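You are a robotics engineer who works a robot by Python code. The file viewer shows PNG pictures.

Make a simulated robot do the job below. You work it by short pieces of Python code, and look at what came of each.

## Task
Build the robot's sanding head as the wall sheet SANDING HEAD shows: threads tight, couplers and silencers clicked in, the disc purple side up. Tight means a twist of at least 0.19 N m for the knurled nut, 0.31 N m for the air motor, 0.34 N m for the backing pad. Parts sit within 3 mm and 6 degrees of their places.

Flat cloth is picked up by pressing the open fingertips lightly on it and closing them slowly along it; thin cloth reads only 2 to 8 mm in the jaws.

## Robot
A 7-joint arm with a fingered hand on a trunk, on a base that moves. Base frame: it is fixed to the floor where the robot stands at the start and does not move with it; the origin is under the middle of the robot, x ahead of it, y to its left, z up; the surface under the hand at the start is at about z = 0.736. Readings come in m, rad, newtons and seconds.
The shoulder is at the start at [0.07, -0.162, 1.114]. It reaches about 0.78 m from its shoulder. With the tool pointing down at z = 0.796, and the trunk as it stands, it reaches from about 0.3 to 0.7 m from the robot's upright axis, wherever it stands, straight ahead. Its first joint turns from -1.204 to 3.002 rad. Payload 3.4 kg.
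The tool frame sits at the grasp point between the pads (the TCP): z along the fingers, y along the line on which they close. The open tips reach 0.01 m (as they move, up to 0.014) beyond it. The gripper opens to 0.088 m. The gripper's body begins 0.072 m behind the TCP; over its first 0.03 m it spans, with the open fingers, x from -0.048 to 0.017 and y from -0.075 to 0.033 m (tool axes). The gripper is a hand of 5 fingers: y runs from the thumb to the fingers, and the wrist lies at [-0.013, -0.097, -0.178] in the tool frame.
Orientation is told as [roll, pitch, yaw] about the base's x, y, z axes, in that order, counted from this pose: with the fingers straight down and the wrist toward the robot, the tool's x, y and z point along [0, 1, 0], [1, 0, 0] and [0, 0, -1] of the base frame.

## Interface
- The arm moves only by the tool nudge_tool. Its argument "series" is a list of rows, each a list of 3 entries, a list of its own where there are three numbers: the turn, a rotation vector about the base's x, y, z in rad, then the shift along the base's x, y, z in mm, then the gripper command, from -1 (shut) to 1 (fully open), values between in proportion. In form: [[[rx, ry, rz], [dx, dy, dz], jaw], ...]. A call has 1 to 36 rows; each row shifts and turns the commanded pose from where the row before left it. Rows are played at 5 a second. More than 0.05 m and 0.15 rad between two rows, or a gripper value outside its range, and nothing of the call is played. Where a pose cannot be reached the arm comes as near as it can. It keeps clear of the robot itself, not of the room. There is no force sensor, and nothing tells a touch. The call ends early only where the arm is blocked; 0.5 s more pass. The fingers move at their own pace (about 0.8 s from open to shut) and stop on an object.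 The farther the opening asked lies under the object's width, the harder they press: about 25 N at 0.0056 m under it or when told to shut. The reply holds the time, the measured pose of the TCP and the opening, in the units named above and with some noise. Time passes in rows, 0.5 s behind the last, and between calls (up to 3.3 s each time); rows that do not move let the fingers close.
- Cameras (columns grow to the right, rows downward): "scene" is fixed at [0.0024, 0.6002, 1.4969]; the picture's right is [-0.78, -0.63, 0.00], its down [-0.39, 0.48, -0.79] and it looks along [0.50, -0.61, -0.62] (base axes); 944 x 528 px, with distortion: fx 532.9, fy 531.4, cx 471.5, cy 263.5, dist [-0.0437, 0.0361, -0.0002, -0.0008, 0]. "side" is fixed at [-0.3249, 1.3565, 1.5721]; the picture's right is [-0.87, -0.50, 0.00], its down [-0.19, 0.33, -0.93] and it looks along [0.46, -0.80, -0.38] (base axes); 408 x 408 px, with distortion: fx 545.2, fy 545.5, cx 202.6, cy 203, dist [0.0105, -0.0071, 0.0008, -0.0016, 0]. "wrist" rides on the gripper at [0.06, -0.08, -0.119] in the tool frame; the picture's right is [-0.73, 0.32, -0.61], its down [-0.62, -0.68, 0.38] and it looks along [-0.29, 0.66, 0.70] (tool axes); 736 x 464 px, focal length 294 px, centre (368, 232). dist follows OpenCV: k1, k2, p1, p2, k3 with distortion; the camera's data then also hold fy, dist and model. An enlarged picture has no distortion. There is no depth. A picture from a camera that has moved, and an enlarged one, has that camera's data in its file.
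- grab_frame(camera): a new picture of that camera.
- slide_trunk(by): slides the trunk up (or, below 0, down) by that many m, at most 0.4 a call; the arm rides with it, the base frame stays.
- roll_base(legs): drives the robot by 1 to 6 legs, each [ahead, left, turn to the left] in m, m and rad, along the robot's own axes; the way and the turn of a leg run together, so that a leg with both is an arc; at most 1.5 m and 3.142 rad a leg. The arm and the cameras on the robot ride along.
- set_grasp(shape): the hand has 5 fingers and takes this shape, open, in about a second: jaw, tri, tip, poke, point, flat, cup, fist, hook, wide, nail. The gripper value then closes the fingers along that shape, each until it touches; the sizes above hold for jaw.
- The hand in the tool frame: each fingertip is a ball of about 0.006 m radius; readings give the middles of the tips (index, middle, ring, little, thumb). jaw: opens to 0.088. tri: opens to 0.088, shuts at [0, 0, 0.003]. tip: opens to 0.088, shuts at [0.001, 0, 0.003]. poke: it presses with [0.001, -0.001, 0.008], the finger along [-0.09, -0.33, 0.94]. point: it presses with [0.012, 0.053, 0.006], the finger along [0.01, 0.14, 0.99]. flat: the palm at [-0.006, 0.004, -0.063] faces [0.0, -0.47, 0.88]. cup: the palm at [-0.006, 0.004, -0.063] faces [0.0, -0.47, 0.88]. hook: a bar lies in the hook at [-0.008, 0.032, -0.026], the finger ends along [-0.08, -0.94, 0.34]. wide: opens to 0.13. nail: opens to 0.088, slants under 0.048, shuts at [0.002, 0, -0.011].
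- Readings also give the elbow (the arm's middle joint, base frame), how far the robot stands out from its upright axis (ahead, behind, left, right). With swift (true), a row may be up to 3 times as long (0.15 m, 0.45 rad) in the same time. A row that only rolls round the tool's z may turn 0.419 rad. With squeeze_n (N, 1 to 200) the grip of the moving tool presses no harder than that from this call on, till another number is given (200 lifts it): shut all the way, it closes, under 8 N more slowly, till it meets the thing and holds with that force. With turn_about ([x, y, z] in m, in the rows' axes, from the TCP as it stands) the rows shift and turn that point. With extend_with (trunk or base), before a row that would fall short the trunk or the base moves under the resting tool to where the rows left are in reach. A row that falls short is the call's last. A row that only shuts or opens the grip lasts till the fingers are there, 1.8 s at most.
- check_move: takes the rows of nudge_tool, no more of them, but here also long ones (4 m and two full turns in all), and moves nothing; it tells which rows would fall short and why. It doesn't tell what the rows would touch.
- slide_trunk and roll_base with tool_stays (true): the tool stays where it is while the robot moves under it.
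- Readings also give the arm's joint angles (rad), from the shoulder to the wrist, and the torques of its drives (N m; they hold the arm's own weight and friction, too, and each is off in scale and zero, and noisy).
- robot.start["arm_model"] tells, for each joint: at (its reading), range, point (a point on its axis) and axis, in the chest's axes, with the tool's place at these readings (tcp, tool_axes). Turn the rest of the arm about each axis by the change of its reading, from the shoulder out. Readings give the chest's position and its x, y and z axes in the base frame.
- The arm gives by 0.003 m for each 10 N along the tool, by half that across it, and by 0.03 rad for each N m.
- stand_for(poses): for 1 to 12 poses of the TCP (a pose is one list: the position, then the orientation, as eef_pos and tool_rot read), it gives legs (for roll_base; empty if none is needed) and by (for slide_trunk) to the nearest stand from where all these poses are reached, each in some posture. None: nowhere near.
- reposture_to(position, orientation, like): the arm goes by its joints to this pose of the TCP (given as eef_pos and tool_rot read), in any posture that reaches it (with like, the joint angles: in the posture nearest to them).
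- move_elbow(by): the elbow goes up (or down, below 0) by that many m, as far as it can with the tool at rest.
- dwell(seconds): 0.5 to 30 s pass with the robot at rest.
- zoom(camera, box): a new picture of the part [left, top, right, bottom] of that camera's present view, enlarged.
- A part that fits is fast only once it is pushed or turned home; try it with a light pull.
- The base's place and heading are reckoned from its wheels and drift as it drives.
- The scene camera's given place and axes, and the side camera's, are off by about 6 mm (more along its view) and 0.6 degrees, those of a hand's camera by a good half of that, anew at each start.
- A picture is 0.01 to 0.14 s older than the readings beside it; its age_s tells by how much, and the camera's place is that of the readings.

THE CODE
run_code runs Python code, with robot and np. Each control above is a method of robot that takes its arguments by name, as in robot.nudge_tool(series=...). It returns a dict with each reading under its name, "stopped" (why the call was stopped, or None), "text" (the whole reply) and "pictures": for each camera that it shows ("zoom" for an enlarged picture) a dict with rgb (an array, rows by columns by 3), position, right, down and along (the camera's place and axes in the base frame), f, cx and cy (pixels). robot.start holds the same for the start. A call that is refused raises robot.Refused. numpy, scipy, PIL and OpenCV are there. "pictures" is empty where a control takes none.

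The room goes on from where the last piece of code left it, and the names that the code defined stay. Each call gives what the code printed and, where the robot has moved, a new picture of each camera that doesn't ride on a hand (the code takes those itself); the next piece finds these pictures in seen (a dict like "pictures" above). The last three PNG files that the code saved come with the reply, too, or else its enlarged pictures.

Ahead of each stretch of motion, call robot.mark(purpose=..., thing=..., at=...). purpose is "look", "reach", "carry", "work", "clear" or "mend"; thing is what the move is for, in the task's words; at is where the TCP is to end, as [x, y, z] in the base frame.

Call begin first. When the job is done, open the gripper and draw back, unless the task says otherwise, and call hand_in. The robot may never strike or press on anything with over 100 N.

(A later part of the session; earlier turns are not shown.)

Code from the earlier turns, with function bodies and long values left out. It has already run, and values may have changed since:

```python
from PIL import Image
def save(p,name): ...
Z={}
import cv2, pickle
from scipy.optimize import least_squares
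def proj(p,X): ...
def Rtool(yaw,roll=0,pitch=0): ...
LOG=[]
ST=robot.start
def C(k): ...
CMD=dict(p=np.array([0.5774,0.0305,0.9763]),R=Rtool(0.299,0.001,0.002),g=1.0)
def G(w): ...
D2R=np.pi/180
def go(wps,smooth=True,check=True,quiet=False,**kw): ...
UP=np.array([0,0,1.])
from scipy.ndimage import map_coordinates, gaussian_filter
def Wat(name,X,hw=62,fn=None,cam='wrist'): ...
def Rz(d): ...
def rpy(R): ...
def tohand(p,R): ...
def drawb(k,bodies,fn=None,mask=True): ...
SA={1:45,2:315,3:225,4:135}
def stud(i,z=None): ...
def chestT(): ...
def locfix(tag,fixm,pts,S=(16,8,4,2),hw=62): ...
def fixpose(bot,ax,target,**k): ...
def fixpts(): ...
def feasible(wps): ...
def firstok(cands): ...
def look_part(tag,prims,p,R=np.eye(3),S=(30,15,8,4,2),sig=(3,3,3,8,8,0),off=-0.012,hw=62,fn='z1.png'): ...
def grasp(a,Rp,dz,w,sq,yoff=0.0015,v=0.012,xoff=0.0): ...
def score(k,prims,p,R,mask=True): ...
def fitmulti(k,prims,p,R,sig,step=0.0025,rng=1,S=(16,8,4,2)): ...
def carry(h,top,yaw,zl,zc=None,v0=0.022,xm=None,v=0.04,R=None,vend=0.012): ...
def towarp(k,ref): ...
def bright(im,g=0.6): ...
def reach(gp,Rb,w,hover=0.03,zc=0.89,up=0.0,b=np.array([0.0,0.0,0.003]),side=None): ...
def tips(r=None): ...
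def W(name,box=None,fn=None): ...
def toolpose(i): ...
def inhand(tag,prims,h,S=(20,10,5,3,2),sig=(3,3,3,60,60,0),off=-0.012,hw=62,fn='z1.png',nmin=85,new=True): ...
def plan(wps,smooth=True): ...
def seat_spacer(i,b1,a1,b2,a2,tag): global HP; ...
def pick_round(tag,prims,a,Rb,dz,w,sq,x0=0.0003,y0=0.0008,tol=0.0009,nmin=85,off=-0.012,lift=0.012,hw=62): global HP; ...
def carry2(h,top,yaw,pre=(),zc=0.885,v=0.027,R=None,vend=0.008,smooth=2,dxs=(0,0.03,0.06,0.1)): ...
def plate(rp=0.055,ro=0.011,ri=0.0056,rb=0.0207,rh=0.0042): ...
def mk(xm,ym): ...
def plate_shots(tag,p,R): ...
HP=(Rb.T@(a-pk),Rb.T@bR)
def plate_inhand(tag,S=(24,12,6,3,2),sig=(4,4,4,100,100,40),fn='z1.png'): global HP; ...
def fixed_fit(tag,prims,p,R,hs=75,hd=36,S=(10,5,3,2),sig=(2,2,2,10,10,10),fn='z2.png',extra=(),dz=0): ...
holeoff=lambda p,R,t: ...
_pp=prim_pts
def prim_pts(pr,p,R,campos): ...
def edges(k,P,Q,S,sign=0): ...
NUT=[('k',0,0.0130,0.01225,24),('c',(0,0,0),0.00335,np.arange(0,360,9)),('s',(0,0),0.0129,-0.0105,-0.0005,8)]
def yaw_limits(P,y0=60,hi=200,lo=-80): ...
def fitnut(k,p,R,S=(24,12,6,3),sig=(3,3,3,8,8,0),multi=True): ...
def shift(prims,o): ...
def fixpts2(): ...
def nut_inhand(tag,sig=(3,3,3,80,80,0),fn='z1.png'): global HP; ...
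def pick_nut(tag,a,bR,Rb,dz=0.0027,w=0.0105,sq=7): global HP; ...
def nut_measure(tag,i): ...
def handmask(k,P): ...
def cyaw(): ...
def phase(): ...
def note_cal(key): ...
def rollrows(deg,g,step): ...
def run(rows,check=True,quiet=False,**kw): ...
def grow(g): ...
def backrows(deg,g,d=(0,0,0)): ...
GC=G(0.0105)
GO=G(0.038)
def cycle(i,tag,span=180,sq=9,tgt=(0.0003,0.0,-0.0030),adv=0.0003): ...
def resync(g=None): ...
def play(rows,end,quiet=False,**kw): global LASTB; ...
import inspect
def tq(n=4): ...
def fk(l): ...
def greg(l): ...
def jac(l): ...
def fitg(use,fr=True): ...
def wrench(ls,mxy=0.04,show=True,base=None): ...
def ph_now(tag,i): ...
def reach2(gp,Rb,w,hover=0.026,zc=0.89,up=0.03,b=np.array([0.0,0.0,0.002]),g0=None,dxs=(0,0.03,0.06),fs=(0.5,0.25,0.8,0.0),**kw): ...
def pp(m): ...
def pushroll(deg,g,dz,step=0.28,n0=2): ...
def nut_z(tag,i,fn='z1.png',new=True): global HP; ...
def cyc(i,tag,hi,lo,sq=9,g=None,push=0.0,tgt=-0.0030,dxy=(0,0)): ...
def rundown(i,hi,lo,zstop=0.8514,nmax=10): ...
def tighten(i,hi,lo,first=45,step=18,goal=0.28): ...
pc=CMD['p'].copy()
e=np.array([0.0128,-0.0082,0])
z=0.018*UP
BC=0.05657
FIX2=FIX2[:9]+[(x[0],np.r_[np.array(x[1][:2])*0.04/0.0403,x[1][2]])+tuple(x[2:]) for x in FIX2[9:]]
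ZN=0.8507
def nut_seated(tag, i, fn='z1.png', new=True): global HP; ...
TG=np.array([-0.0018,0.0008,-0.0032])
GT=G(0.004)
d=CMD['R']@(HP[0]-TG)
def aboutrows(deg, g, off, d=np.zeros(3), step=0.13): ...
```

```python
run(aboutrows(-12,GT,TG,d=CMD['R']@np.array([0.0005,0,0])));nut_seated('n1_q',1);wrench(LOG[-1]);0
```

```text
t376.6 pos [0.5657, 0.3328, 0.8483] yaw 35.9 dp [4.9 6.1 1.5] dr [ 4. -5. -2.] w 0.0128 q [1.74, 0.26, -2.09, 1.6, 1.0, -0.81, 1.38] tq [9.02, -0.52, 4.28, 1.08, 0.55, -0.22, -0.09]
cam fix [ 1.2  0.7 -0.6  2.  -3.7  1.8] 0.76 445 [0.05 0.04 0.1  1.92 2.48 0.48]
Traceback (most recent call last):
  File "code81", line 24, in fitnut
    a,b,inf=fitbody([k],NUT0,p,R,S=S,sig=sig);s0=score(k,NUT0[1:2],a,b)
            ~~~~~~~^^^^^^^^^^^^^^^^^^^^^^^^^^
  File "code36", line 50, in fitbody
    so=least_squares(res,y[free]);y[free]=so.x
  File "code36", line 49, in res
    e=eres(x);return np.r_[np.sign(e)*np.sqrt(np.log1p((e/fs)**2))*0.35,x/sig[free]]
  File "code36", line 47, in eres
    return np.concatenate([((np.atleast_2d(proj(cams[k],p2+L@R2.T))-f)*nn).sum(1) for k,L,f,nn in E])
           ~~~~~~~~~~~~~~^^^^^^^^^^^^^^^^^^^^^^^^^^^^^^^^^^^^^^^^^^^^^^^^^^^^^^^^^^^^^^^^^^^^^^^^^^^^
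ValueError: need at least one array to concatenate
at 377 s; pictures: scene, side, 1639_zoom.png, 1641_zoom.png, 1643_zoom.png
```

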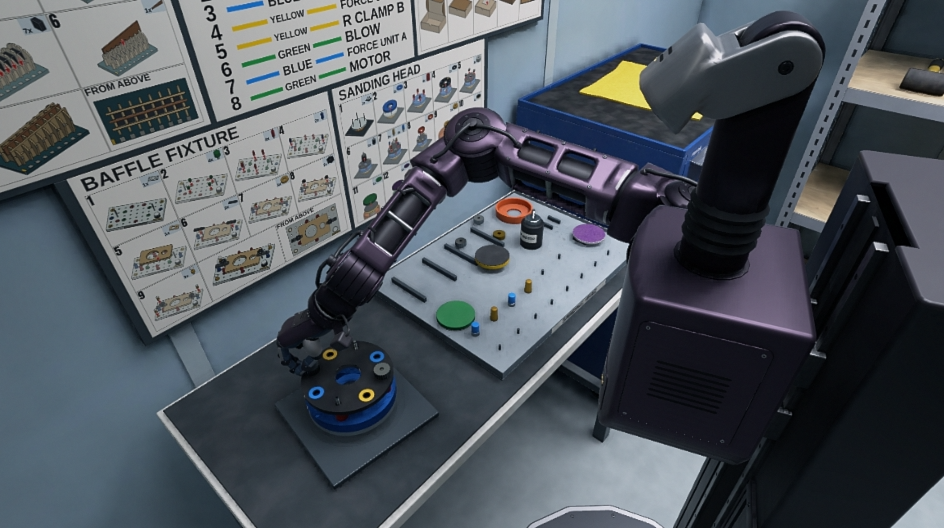

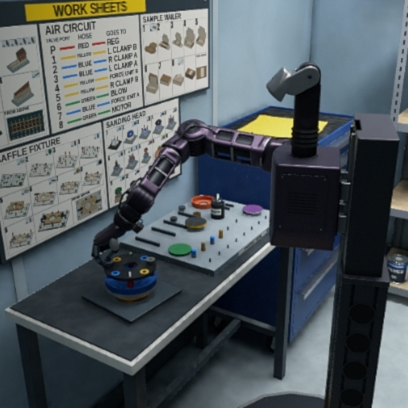

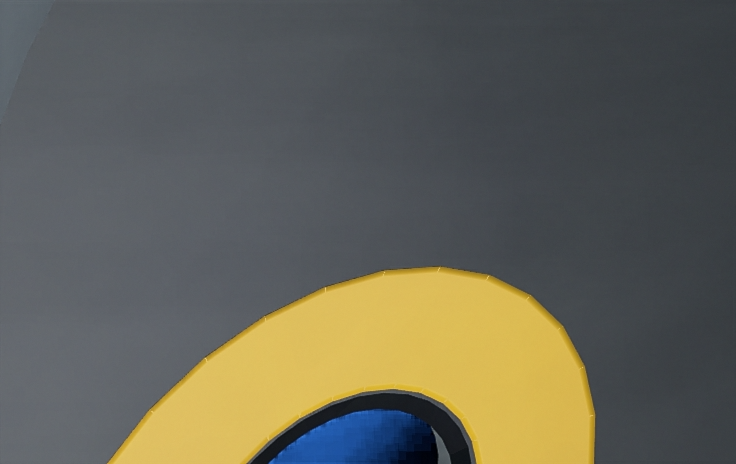

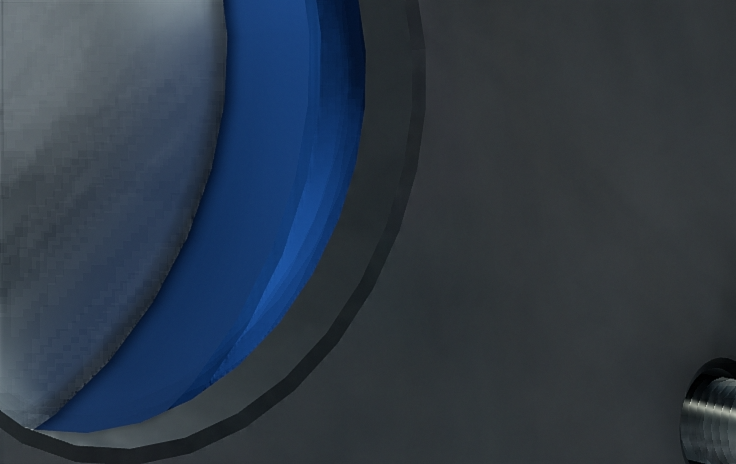

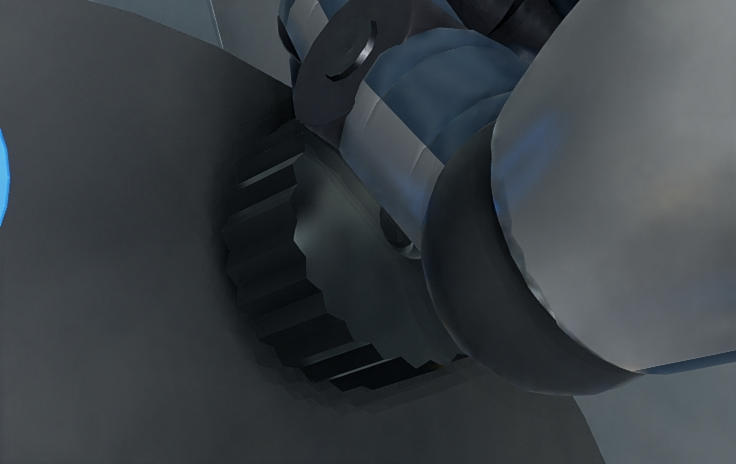

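```python
print(tips());wrench(LOG[-1]);print(tohand(stud(1,ZN)+[0,-0.0005,0],np.eye(3))[0]*1000)
W('w',None,'z1.png');Wat('s',stud(1,0.85),50,'z2.png',cam='scene');Wat('s2',stud(1,0.85),35,'z3.png',cam='side');0
```

```text
[[6.9, 8.9, 2.1], [-7.8, 11.3, 2.0], [12.5, 8.7, -8.4]]
t376.6 F [-6.7 -5.   2.1] tool [-0.1 -8.3 -2.1] twist cw 0.07 +- [0.51 0.66 0.72 0.04]
[-1.4739 -4.3485 -2.9128]
at 377 s; pictures: z1.png, z2.png, z3.png
```

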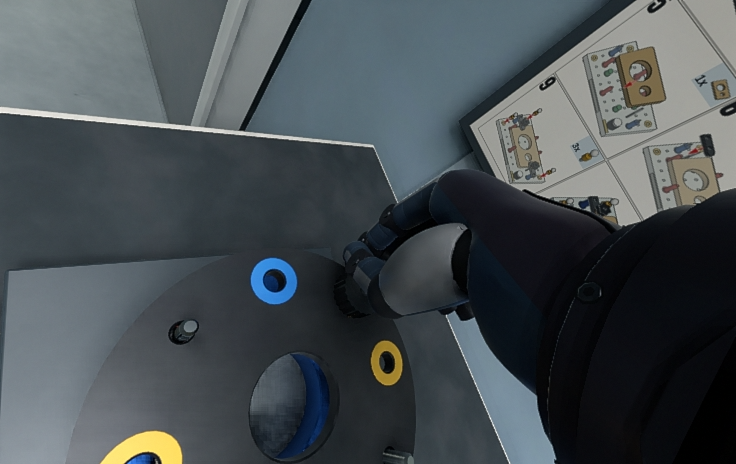

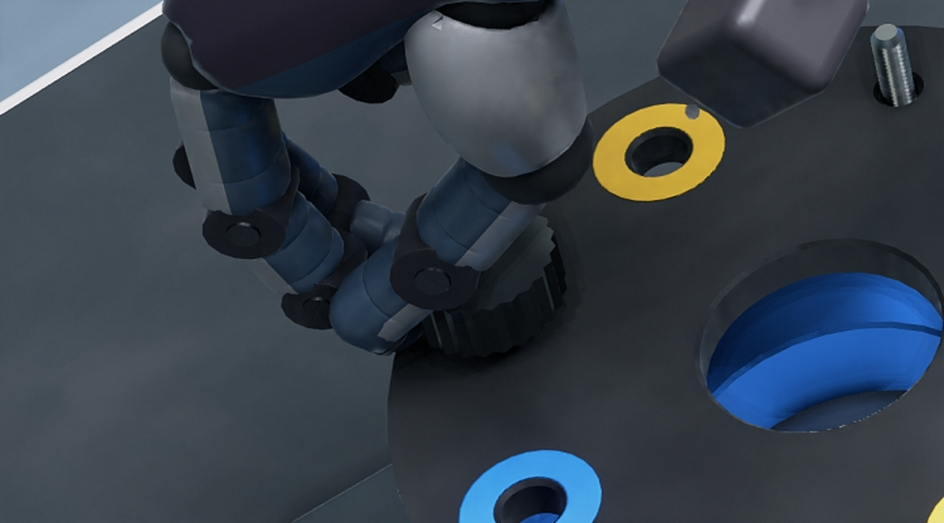

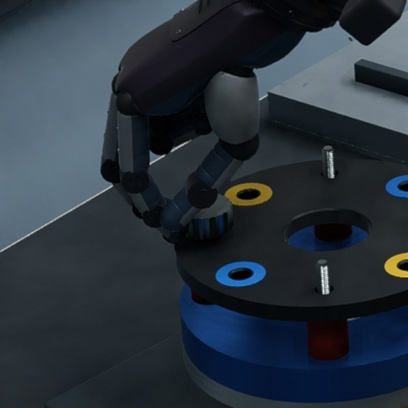

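```python
robot.mark(purpose='mend',thing='knurled nut',at=[float(v) for v in stud(1,0.846)])
pc=CMD['p'].copy();e=CMD['R']@np.array([0,0.0045,0]);z=0.017*UP
Rn=Rtool(70*D2R);pn=stud(1,ZN)+[0,-0.0005,0]-np.array([0.0016,0.0045,0.0007])-Rn@np.array([0,0.0008,-0.0053])
go([dict(p=pc+e+0.002*UP,n=1),dict(p=pc+e+z,n=2),dict(g=GO,n=1),dict(p=np.r_[pn[:2],pc[2]+0.015],R=Rn,w=0.14),dict(p=pn+0.0015*UP,v=0.009)],smooth=False,squeeze_n=9)
wrench(LOG[-1]);a=nut_seated('n1_r',1);print(note_cal('fix'))
```

```text
t380.1 pos [0.5639, 0.3271, 0.8482] yaw 70.1 dp [0.9 2.6 2. ] dr [-1.  1.  2.] w 0.0377 q [1.71, 0.34, -2.08, 1.47, 1.59, -0.49, 0.26] tq [10.73, 0.56, 4.69, -1.18, -0.09, 0.58, -0.05]
t380.1 F [ 0.4  0.3 -0.6] tool [-0.3  0.4  0.6] twist cw 0.03 +- [0.49 0.76 0.74 0.04]
cam fix [ 2.4  0.5 -0.2  3.6 -0.7  2.1] 0.68 751 [0.04 0.04 0.06 1.09 1.89 0.51]
nut 1 free z 0.8508 xy [-0.  -0.6] world phase 3.0 hand [ 0.8  1.2 -3.1] [120, 129] [[7.3, 25.5, 4.4], [-6.8, 26.3, 4.1], [-0.1, -26.1, 2.9]]
[0.0022 0.0037 0.0014]
at 380 s; pictures: scene, side, z1.png
```

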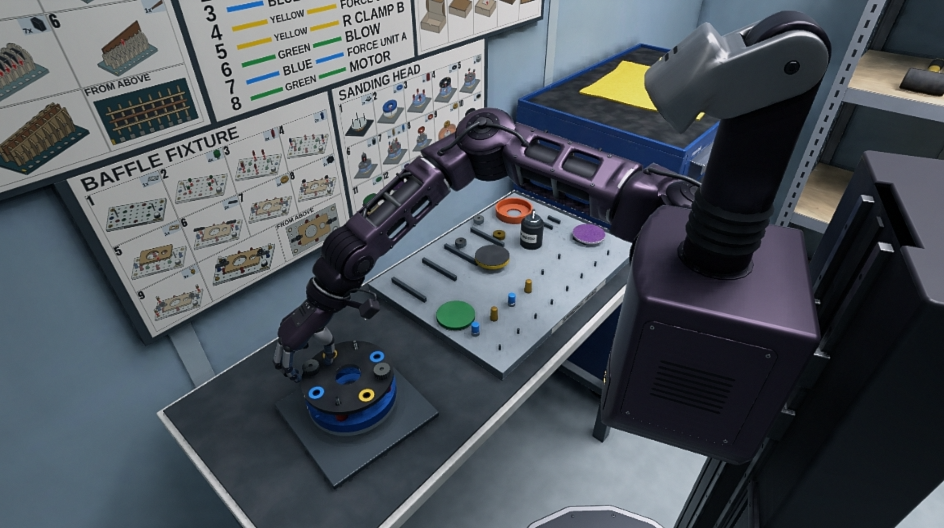

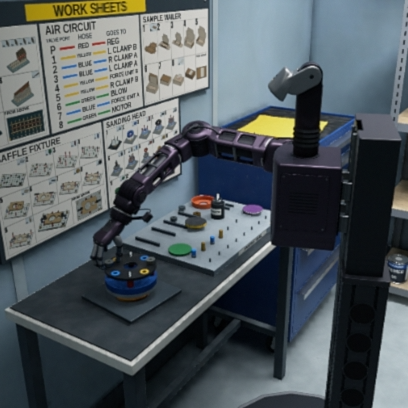

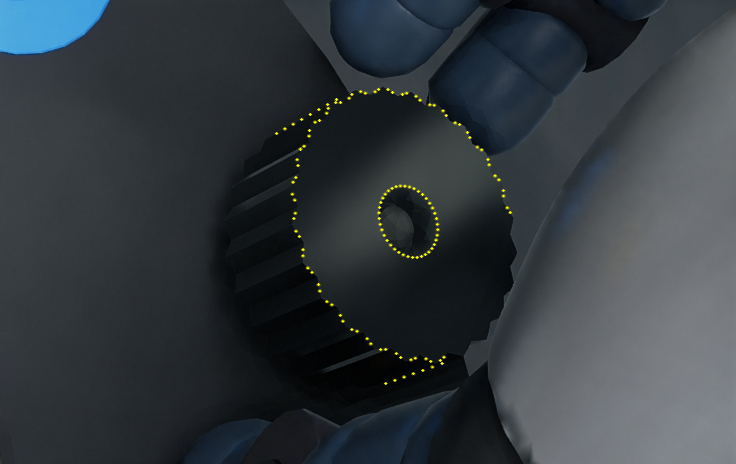

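```python
robot.mark(purpose='work',thing='knurled nut',at=[float(v) for v in stud(1,0.846)])
TG=np.array([-0.0002,0.0008,-0.0051]);GT=G(0.008)
d=CMD['R']@(HP[0]-TG);go([dict(p=CMD['p']+d,n=1)],quiet=True);nut_seated('n1_s',1);wrench(LOG[-1])
if abs(HP[0][0]-TG[0])<0.0008:
    run(grow(GT)+rollrows(-26,GT,0.2),squeeze_n=30);nut_seated('n1_t',1);wrench(LOG[-1])
```

```text
cam fix [ 1.7  1.1 -0.9  4.  -0.7  2.2] 0.68 745 [0.04 0.03 0.06 1.04 1.84 0.51]
nut 1 free z 0.8509 xy [-0.1 -0.6] world phase 3.0 hand [-0.2  1.4 -4.1] [113, 124] [[7.3, 25.5, 4.4], [-6.8, 26.3, 4.1], [-0.1, -26.1, 2.9]]
t380.7 F [-0.   0.1 -1.5] tool [0.  0.1 1.5] twist cw -0.02 +- [0.49 0.76 0.74 0.04]
t382.6 pos [0.5625, 0.3259, 0.8478] yaw 43.8 dp [0.3 0.7 3.6] dr [-0. -8. -3.] w 0.0079 q [1.73, 0.29, -2.11, 1.6, 1.03, -0.71, 1.22] tq [8.36, -1.68, 4.21, -0.83, 0.01, 0.69, 0.05]
cam fix [ 0.   0.1 -0.4  1.9  0.8  2.1] 0.72 592 [0.04 0.04 0.08 1.76 2.18 0.47]
nut 1 free z 0.8505 xy [-0.1 -0.5] world phase 9.4 hand [ 0.8  1.6 -3.6] [68, 76] [[7.5, 10.2, 4.3], [-8.0, 11.5, 3.8], [-3.3, -11.7, 2.5]]
t382.6 F [ 0.   4.  -5.3] tool [2.9 2.8 5.3] twist cw 0.05 +- [0.52 0.71 0.76 0.04]
at 383 s; pictures: scene, side, z1.png
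```

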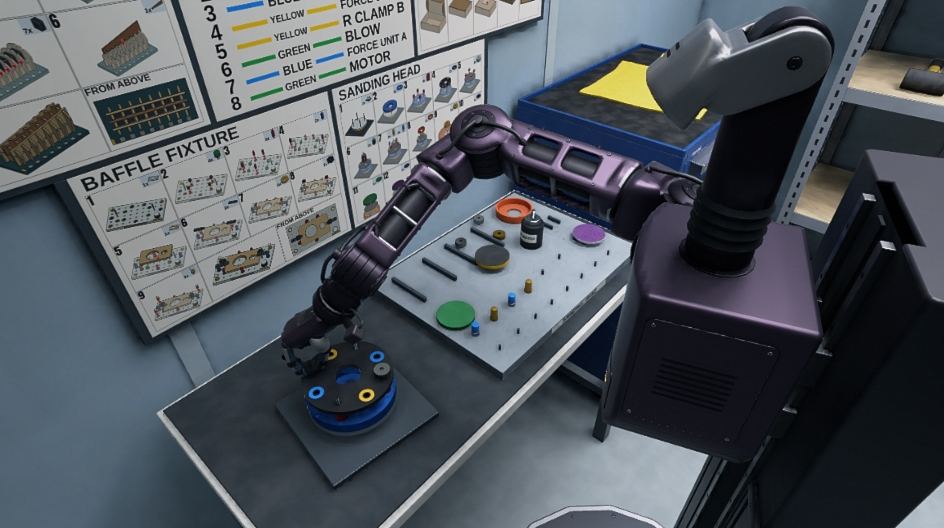

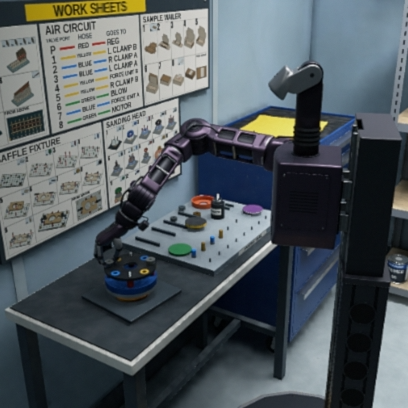

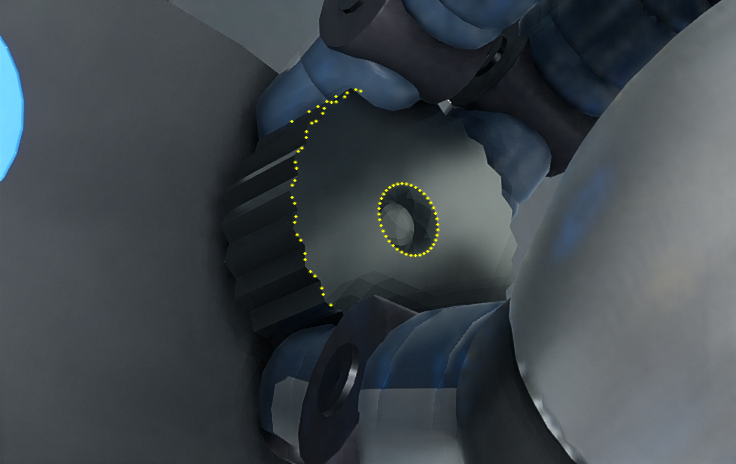

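```python
Wat('s',stud(1,0.848),25,'z2.png',cam='scene');Wat('s2',stud(1,0.848),18,'z3.png',cam='side');pp(NUT);print(np.array(ST['fingertips'])*1000)
im=Image.fromarray(Z['n1_t']['rgb']);save(dict(rgb=np.clip((np.array(im)/255.)**0.5*255,0,255).astype(np.uint8)),'z1.png')
```

```text
k [0, 0.013, 0.0122, 24]
c [[0, 0, 0], 0.0034, 'n40']
s [[0, 0], 0.0129, -0.0105, -0.0005, 8]
[[  7.5  10.2   4.3]
 [ -8.   11.5   3.8]
 [-21.2  -4.9 -54.5]
 [-30.5  -5.2 -59.1]
 [ -3.3 -11.7   2.5]]
at 383 s; pictures: z2.png, z3.png, z1.png
```

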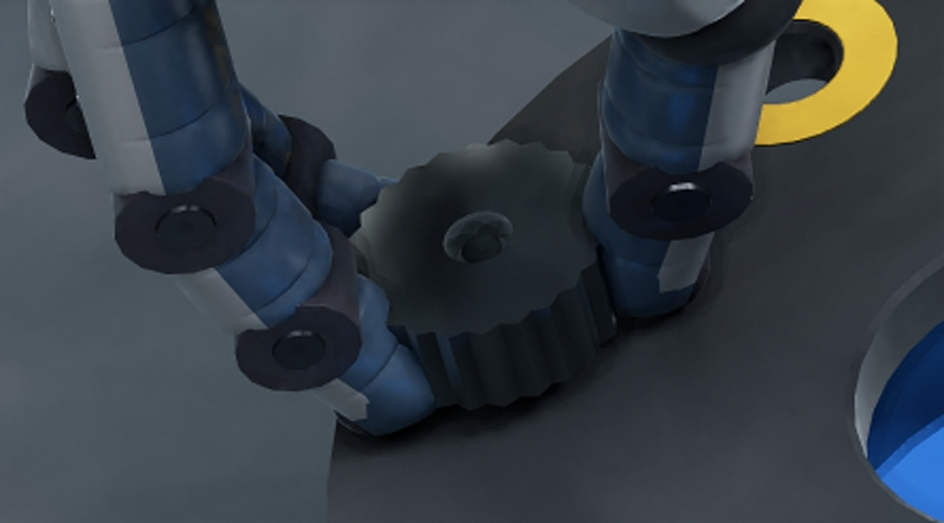

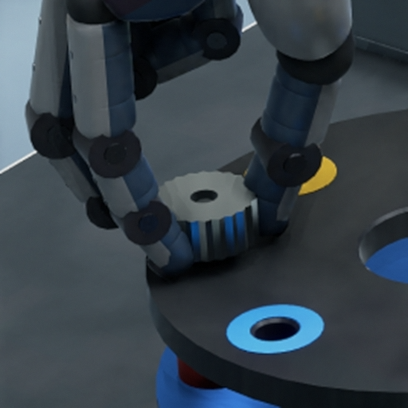

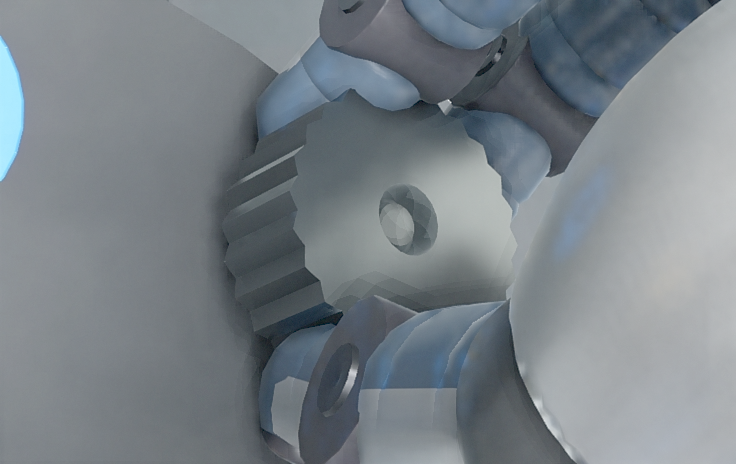

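```python
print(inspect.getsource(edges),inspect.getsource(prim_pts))
def crop(k,P,hw=55,s=4):
    c=proj(C(k),P);c=np.ravel(c);im=Z[k]['rgb'];x,y=int(c[0]),int(c[1]);cr=im[y-hw:y+hw,x-hw:x+hw].astype(float);cr=(cr-cr.min())/(cr.max()-cr.min())*255
    return cv2.resize(cr.astype(np.uint8),None,fx=s,fy=s,interpolation=cv2.INTER_CUBIC)
import cv2
ks=['n3_d','n3_e','n3_f','n3_i','n1_r','n1_o','n1_p','n1_t']
ims=[crop(k,stud(int(k[1]),ZN),50,3) for k in ks]
Image.fromarray(np.vstack([np.hstack(ims[:4]),np.hstack(ims[4:])])).save('z1.png')
```

```text
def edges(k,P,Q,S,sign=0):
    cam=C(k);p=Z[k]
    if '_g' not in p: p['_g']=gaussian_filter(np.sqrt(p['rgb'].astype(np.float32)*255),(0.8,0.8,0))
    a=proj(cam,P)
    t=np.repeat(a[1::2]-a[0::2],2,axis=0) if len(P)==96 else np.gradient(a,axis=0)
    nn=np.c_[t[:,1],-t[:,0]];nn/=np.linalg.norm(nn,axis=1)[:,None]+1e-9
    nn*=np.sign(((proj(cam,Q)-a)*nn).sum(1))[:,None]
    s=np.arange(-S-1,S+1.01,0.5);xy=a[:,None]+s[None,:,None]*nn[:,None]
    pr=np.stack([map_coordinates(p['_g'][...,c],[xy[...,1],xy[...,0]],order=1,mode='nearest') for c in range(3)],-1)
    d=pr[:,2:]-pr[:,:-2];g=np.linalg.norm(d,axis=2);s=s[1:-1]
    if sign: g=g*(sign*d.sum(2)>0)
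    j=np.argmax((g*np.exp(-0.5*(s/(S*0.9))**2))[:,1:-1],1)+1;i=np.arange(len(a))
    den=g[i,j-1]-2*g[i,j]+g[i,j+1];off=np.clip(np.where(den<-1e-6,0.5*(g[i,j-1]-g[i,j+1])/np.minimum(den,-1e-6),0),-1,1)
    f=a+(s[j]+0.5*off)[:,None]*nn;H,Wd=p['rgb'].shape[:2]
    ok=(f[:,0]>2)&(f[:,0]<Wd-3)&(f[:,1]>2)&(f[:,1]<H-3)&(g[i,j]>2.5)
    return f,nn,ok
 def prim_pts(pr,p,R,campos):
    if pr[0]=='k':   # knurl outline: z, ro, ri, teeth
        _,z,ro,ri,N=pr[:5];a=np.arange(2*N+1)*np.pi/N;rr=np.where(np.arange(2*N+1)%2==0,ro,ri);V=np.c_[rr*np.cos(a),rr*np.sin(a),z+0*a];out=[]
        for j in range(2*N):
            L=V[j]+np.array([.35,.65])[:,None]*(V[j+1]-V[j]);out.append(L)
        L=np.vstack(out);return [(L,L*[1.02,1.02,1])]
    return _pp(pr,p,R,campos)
at 383 s; pictures: z1.png
```

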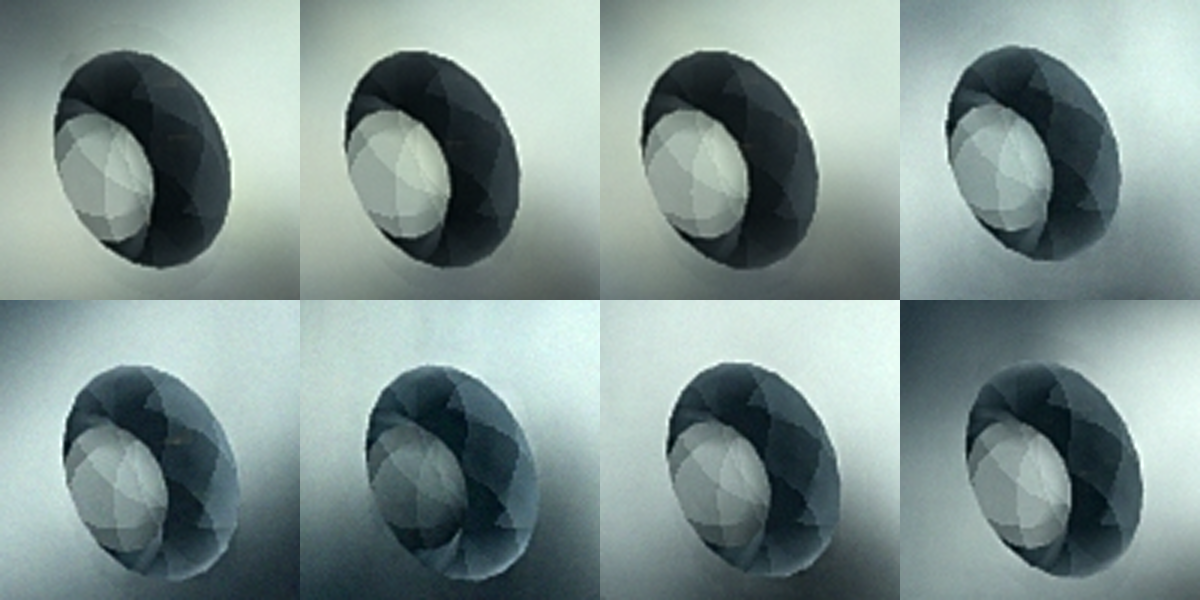

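```python
HOLE=[('c',np.zeros(3),0.0034,np.arange(0,360,6))]
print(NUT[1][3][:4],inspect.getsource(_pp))
def tipdepth(k,i,rt=0.00205):
    cam=C(k);p=stud(i,ZN)+[0,-0.0003,0]
    a,b,sc=fitnut(k,p,np.eye(3),S=(16,8,4,3),sig=(1,1,1,0,0,0))
    o=cam['position'];a=o+(a-o)*(ZN-o[2])/(a-o)[2]
    th=np.arange(0,360,5)*D2R;E=np.c_[np.cos(th),np.sin(th),0*th]
    def fitc_(c,r,sel,free,sign):
        x=np.zeros(len(free))
        def mk(x):
            v=np.zeros(4);v[free]=x;return c+v[:3]*1e-3+(r+v[3]*1e-3)*E[sel]
        for S in (4,2,1.5):
            P=mk(x);f,nn,ok=edges(k,P,P+0.0002*E[sel],S,sign)
            so=least_squares(lambda x:((proj(cam,mk(x))-f)*nn).sum(1)[ok],x,loss='soft_l1',f_scale=0.3);x=so.x
        return x,np.sqrt(np.mean(so.fun**2))
    x,e1=fitc_(a,0.0034,np.arange(72),[0,1,3],1);a=a+np.r_[x[:2],0]*1e-3
    v=(a-o)[:2];a0=np.arctan2(v[1],v[0]);j0=int(round(a0/D2R/5));sel=(j0+np.arange(-16,17))%72
    # far side of the tip as seen from the camera
    y,e2=fitc_(a-0.003*UP,rt,sel,[2],-1)
    return 3-y[0],x[2],e1,e2
for k in ['n3_c','n3_d','n3_e','n3_f','n3_g','n3_h','n3_i','n1_m','n1_n','n1_o','n1_p','n1_r','n1_s','n1_t']:
    try: print(k,np.round(tipdepth(k,int(k[1])),3))
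    except Exception as e: print(k,e)
```

```text
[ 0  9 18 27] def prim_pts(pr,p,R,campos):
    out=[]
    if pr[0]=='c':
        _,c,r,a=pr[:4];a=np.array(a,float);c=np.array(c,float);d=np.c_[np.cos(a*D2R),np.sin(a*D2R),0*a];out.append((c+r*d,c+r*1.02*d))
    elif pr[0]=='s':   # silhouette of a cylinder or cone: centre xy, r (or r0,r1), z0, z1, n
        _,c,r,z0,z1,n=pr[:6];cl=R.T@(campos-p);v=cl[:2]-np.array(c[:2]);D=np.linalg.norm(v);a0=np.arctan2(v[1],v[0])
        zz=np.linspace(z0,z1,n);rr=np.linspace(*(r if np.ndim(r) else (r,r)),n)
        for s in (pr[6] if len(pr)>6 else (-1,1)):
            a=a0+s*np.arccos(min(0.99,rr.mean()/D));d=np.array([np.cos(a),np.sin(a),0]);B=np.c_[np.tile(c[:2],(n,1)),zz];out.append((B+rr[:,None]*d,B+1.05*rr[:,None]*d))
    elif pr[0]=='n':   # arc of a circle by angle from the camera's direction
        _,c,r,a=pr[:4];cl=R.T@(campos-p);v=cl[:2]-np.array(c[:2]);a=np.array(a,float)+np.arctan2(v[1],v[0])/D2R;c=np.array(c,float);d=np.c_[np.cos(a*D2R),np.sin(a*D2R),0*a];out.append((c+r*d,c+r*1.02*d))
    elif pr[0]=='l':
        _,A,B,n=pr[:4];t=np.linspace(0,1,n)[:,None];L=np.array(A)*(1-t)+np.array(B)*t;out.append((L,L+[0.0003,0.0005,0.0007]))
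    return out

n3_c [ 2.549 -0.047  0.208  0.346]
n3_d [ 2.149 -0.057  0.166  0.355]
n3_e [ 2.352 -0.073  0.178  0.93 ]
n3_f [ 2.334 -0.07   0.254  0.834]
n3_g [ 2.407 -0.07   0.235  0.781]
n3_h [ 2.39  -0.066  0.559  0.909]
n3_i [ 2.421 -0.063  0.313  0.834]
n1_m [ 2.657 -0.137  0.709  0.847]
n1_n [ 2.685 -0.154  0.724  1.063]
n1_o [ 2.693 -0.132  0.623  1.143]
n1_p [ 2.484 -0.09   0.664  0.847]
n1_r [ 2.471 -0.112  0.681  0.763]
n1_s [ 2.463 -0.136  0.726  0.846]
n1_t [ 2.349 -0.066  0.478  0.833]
at 383 s; pictures: none, as the robot has not moved
```

```python
def halfedge(k,P,Q,S,sign):
    cam=C(k);g=gaussian_filter(Z[k]['rgb'].astype(float).mean(2),0.7);a=proj(cam,P);t=np.gradient(a,axis=0);nn=np.c_[t[:,1],-t[:,0]];nn/=np.linalg.norm(nn,axis=1)[:,None];nn*=np.sign(((proj(cam,Q)-a)*nn).sum(1))[:,None]
    s=np.arange(-S,S+.01,0.25);xy=a[:,None]+s[None,:,None]*nn[:,None];pr=map_coordinates(g,[xy[...,1],xy[...,0]],order=1,mode='nearest')
    d=sign*np.gradient(pr,axis=1);j=d.argmax(1);out=[];st=[]
    for i in range(len(a)):
        w=np.clip(d[i],0,None)*(abs(s-s[j[i]])<1.8);out.append((w*s).sum()/max(w.sum(),1e-9));st.append(w.sum())
    st=np.array(st);return a+np.array(out)[:,None]*nn,nn,st>0.45*np.median(st)
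def tipdepth(k,i,rt=0.00205,show=None):
    cam=C(k);p=stud(i,ZN)+[0,-0.0003,0]
    a,b,sc=fitnut(k,p,np.eye(3),S=(16,8,4,3),sig=(1,1,1,0,0,0))
    o=cam['position'];a=o+(a-o)*(ZN-o[2])/(a-o)[2]
    th=np.arange(0,360,5)*D2R;E=np.c_[np.cos(th),np.sin(th),0*th]
    def fitc_(c,r,sel,free,sign,SS):
        x=np.zeros(len(free))
        def mk(x):
            v=np.zeros(4);v[free]=x;return c+v[:3]*1e-3+(r+v[3]*1e-3)*E[sel]
        for S in SS:
            P=mk(x);f,nn,ok=halfedge(k,P,P+0.0002*E[sel],S,sign)
            so=least_squares(lambda x:((proj(cam,mk(x))-f)*nn).sum(1)[ok],x,loss='cauchy',f_scale=0.4);x=so.x
        return x,np.median(abs(so.fun)),mk(x)
    v=(a-o)[:2];a0=np.arctan2(v[1],v[0]);j0=int(round(a0/D2R/5))
    x,e1,P1=fitc_(a,0.0034,(j0+np.arange(-26,27))%72,[0,1],1,(4,3));a=a+np.r_[x[:2],0]*1e-3
    y,e2,P2=fitc_(a-0.0025*UP,rt,(j0+np.arange(-18,19))%72,[0,1],-1,(7,4,3))
    dl=np.r_[y,0]*1e-3+a-0.0025*UP;d=dl-o;t=((a-o)[:2]@d[:2])/(d[:2]@d[:2]);q=o+t*d
    return (ZN-q[2])*1000,np.linalg.norm((q-a)[:2])*1000,e1,e2
for k in ['n3_c','n3_d','n3_e','n3_f','n3_g','n3_h','n3_i','n1_m','n1_n','n1_o','n1_p','n1_r','n1_s','n1_t']:
    try: print(k,np.round(tipdepth(k,int(k[1])),3))
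    except Exception as e: print(k,e)
```

```text
n3_c [2.52  0.011 0.276 0.214]
n3_d [2.087 0.009 0.336 0.163]
n3_e [1.704 0.027 0.317 0.123]
n3_f [1.68  0.06  0.217 0.141]
n3_g [1.667 0.031 0.282 0.118]
n3_h [1.722 0.03  0.167 0.113]
n3_i [1.686 0.022 0.303 0.149]
n1_m [1.889 0.004 0.234 0.313]
n1_n [1.895 0.025 0.23  0.339]
n1_o [1.839 0.017 0.121 0.244]
n1_p [1.823 0.039 0.191 0.18 ]
n1_r [1.888 0.031 0.134 0.125]
n1_s [1.804 0.034 0.183 0.126]
n1_t [1.774 0.069 0.301 0.163]
at 383 s; pictures: none, as the robot has not moved
```

```python
d=np.array([0,0,0.0021])+Rtool(60*D2R)@np.array([-0.0002,0,0])
run(backrows(36,GO,d)+grow(GC)+rollrows(-50,GC,0.28),squeeze_n=22);nut_seated('n1_u',1);wrench(LOG[-1]);print(np.round(tipdepth('n1_u',1),3))
```

```text
t387.2 pos [0.5617, 0.3346, 0.8484] yaw 30.5 dp [-0.6  9.5  2.1] dr [ 3. -7.  9.] w 0.0122 q [1.7, 0.25, -2.04, 1.61, 0.96, -0.92, 1.46] tq [10.16, 8.36, 1.29, -2.38, 0.06, -2.83, -0.35]
cam fix [ 0.1 -0.8 -0.4 -0.3 -5.1  4. ] 0.7 401 [0.04 0.04 0.09 2.01 2.54 0.61]
Traceback (most recent call last):
  File "code81", line 24, in fitnut
    a,b,inf=fitbody([k],NUT0,p,R,S=S,sig=sig);s0=score(k,NUT0[1:2],a,b)
            ~~~~~~~^^^^^^^^^^^^^^^^^^^^^^^^^^
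  File "code36", line 50, in fitbody
    so=least_squares(res,y[free]);y[free]=so.x
  File "code36", line 49, in res
    e=eres(x);return np.r_[np.sign(e)*np.sqrt(np.log1p((e/fs)**2))*0.35,x/sig[free]]
  File "code36", line 47, in eres
    return np.concatenate([((np.atleast_2d(proj(cams[k],p2+L@R2.T))-f)*nn).sum(1) for k,L,f,nn in E])
           ~~~~~~~~~~~~~~^^^^^^^^^^^^^^^^^^^^^^^^^^^^^^^^^^^^^^^^^^^^^^^^^^^^^^^^^^^^^^^^^^^^^^^^^^^^
ValueError: need at least one array to concatenate
at 387 s; pictures: scene, side, 1711_zoom.png, 1713_zoom.png, 1715_zoom.png
```

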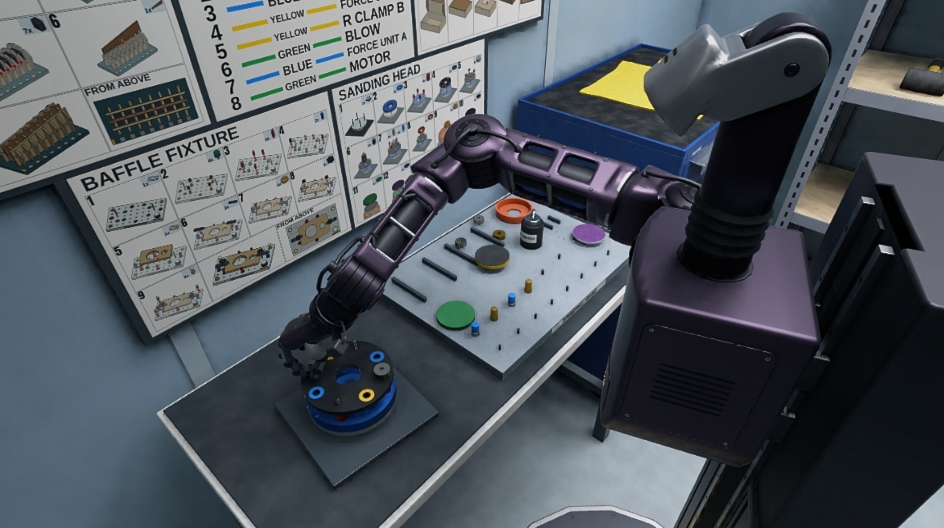

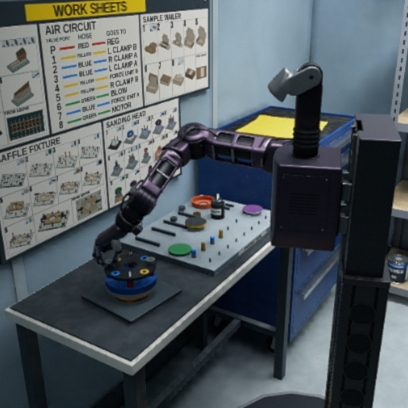

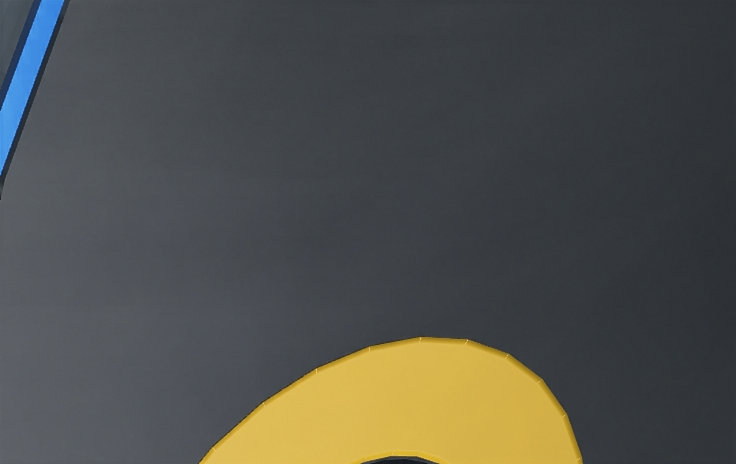

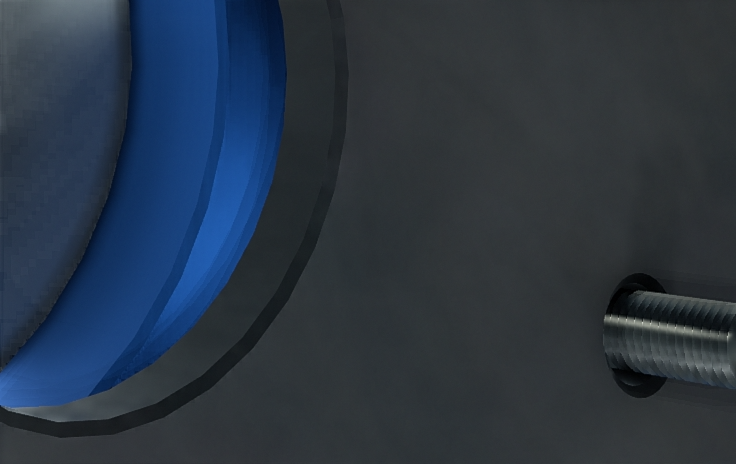

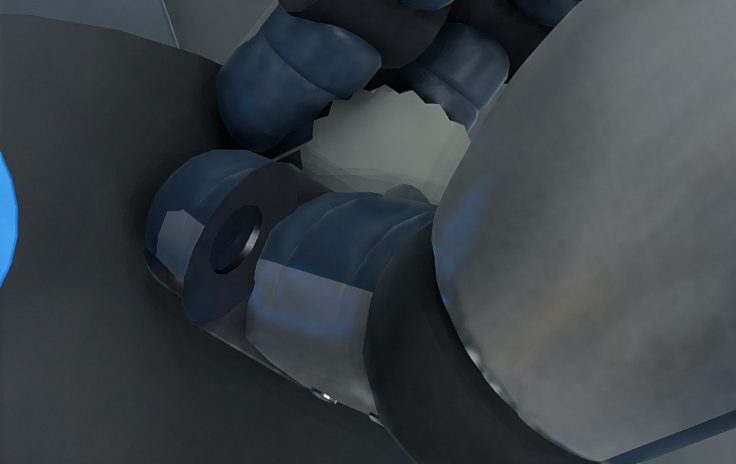

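```python
print(tips());wrench(LOG[-1]);print(tohand(stud(1,ZN)+[0,-0.0005,0],np.eye(3))[0]*1000)
run(grow(GO),squeeze_n=9);nut_seated('n1_v',1);wrench(LOG[-1]);print(np.round(tipdepth('n1_v',1),3))
```

```text
[[6.9, 5.7, 2.6], [-6.8, 13.8, 3.1], [9.3, -3.0, -1.2]]
t387.2 F [  0.1 -15.6   3.5] tool [-13.5  -7.7  -3.5] twist cw 0.22 +- [0.5  0.62 0.69 0.04]
[-5.8836  0.0332 -3.034 ]
t388.7 pos [0.5636, 0.3269, 0.8477] yaw 30.0 dp [1.3 1.8 1.4] dr [ 1. -5.  0.] w 0.0392 q [1.7, 0.26, -2.04, 1.61, 0.96, -0.93, 1.46] tq [10.07, -0.05, 4.94, -1.23, -0.28, 0.08, -0.08]
cam fix [ 0.9 -0.6 -1.  -0.5 -4.4  0.8] 0.71 457 [0.04 0.05 0.13 2.91 2.71 0.57]
nut 1 free z 0.8508 xy [-0.  -0.3] world phase 7.6 hand [ 1.1  1.  -3.5] [119, 129] [[6.8, 25.5, 2.6], [-6.5, 24.6, 3.5], [-0.9, -25.2, 2.6]]
t388.7 F [-0.2  0.1  0. ] tool [ 0.2 -0.1 -0. ] twist cw -0.01 +- [0.49 0.61 0.69 0.04]
[1.867 0.034 0.157 0.189]
at 389 s; pictures: scene, side, z1.png
```

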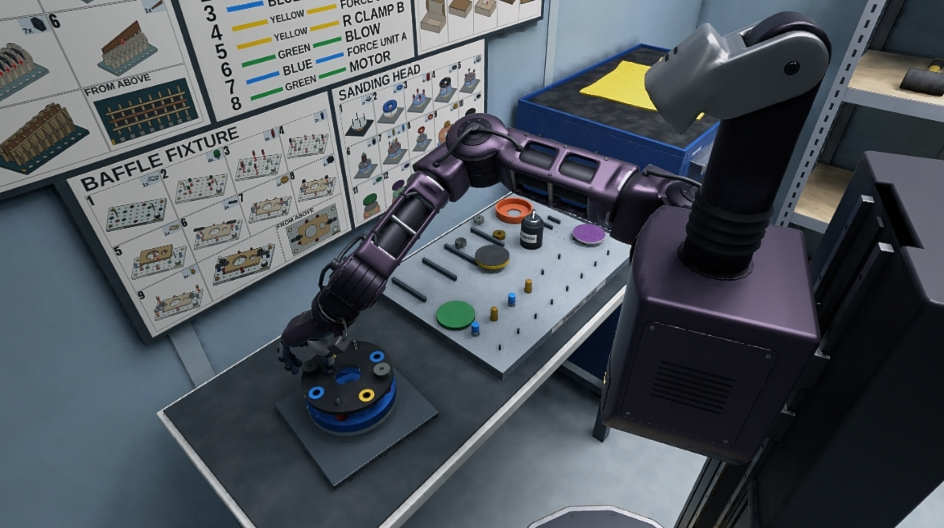

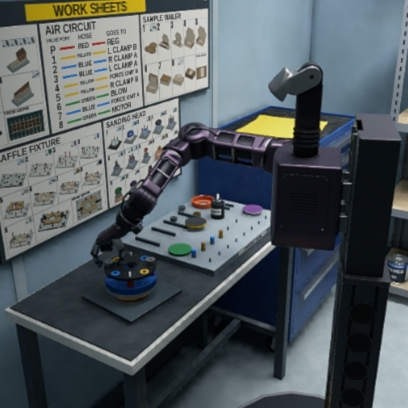

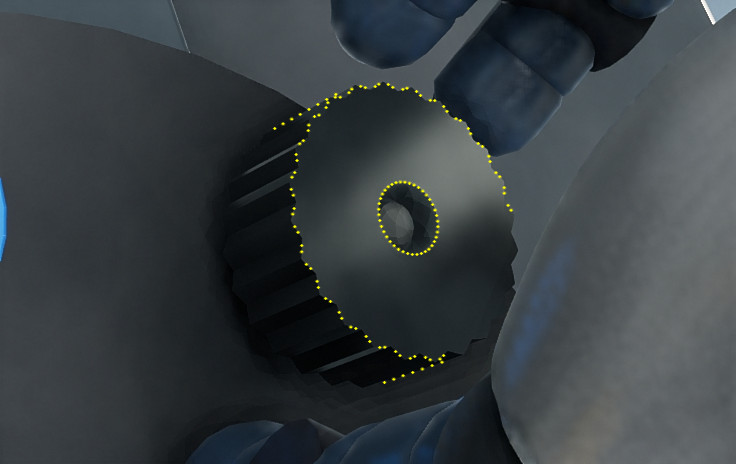

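```python
d=CMD['R']@np.array([0.0006,0.0002,-0.0003])
run([[[0.,0.,0.],[float(v*1000) for v in d],float(GO)]]+grow(GC),squeeze_n=16,quiet=True);nut_seated('n1_w',1);wrench(LOG[-1]);print(ST['width'])
tp_=np.array(tips())
if abs(HP[0][0])<0.002 and abs(tp_[2,0])<2.5:
    run(rollrows(-28,GC,0.25));wrench(LOG[-1]);print(tips());nut_seated('n1_x',1);print(np.round(tipdepth('n1_x',1),3))
```

```text
cam fix [ 0.8  0.8 -1.1  0.1 -3.9  3.1] 0.69 447 [0.04 0.05 0.13 2.87 2.6  0.55]
nut 1 free z 0.8508 xy [-0.1 -0.3] world phase 7.6 hand [-0.1  0.6 -3.2] [93, 97] [[8.4, 13.9, 2.3], [-7.5, 15.1, 3.4], [0.3, -16.5, 1.6]]
t390.2 F [-1.6 -1.1  1.8] tool [-0.2 -2.  -1.8] twist cw 0.00 +- [0.49 0.61 0.69 0.04]
0.0175
t391.4 pos [0.5617, 0.3314, 0.8488] yaw 2.3 dp [-0.5  5.7  2.2] dr [-2.  2.  5.] w 0.0171 q [1.67, 0.13, -2.0, 1.52, 1.02, -1.26, 1.85] tq [9.73, 2.94, 3.23, -1.48, 0.08, -1.63, -0.14]
t391.4 F [-1.4 -7.1  2. ] tool [-7.1 -1.7 -2. ] twist cw 0.18 +- [0.46 0.47 0.62 0.04]
[[7.8, 13.1, 2.5], [-7.1, 16.3, 4.0], [-0.2, -15.4, 1.8]]
cam fix [-0.3  1.2 -1.2  0.6 -7.   3.7] 0.68 485 [0.03 0.04 0.1  0.92 1.84 0.49]
nut 1 free z 0.8511 xy [-0.1 -0.3] world phase 7.1 hand [-2.3  0.9 -2.6] [83, 90] [[7.8, 13.1, 2.5], [-7.1, 16.3, 4.0], [-0.2, -15.4, 1.8]]
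[1.741 0.041 0.117 0.194]
at 391 s; pictures: scene, side, z1.png
```

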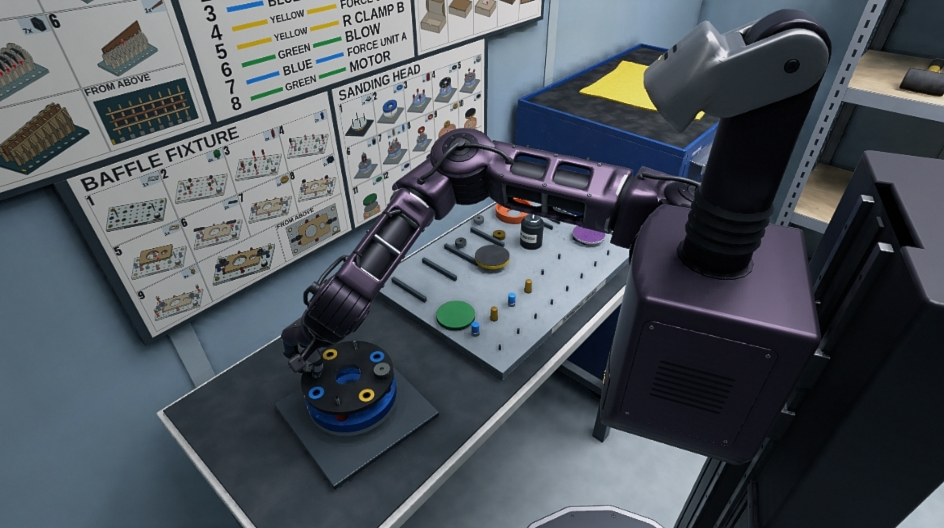

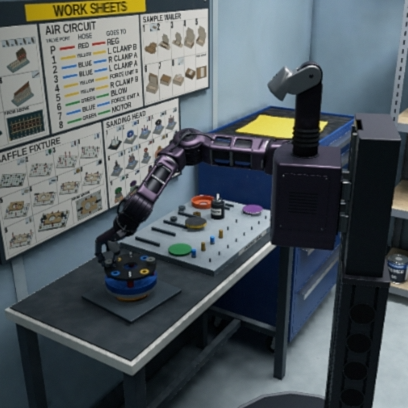

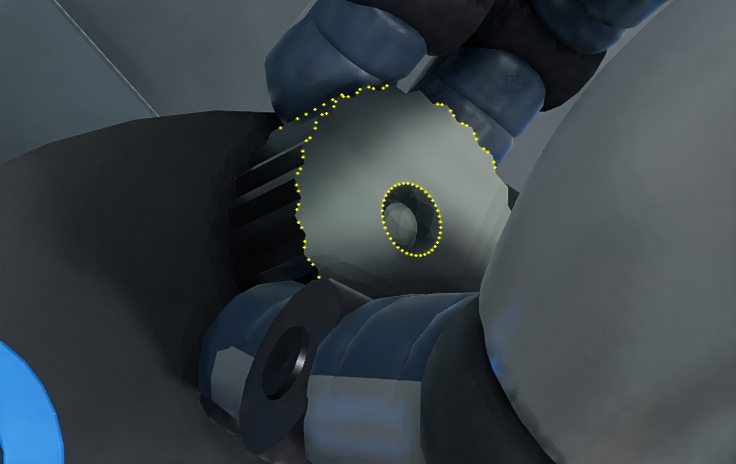

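```python
run(rollrows(-11,GC,0.2),squeeze_n=21);wrench(LOG[-1]);print(tips());nut_seated('n1_y',1);print(np.round(tipdepth('n1_y',1),3))
```

```text
t392.2 pos [0.5614, 0.3314, 0.8486] yaw -8.9 dp [-0.8  5.7  2. ] dr [ 2. -3.  2.] w 0.0162 q [1.73, 0.04, -2.09, 1.45, 1.15, -1.3, 2.02] tq [10.23, 4.12, 2.4, -1.28, 0.11, -1.57, -0.1]
t392.2 F [-1.3 -6.6  1.6] tool [-6.7 -0.2 -1.6] twist cw 0.18 +- [0.45 0.44 0.62 0.04]
[[8.4, 11.9, 2.9], [-8.9, 16.1, 3.8], [-1.5, -14.6, 1.5]]
cam fix [ 0.   2.4  0.   0.9 -5.4  4.8] 0.7 586 [0.03 0.06 0.12 1.02 1.7  0.5 ]
nut 1 free z 0.8512 xy [ 0.  -0.4] world phase 6.7 hand [-3.1  2.  -2.6] [76, 83] [[8.4, 11.9, 2.9], [-8.9, 16.1, 3.8], [-1.5, -14.6, 1.5]]
[1.741 0.03  0.173 0.159]
at 392 s; pictures: scene, side, z1.png
```

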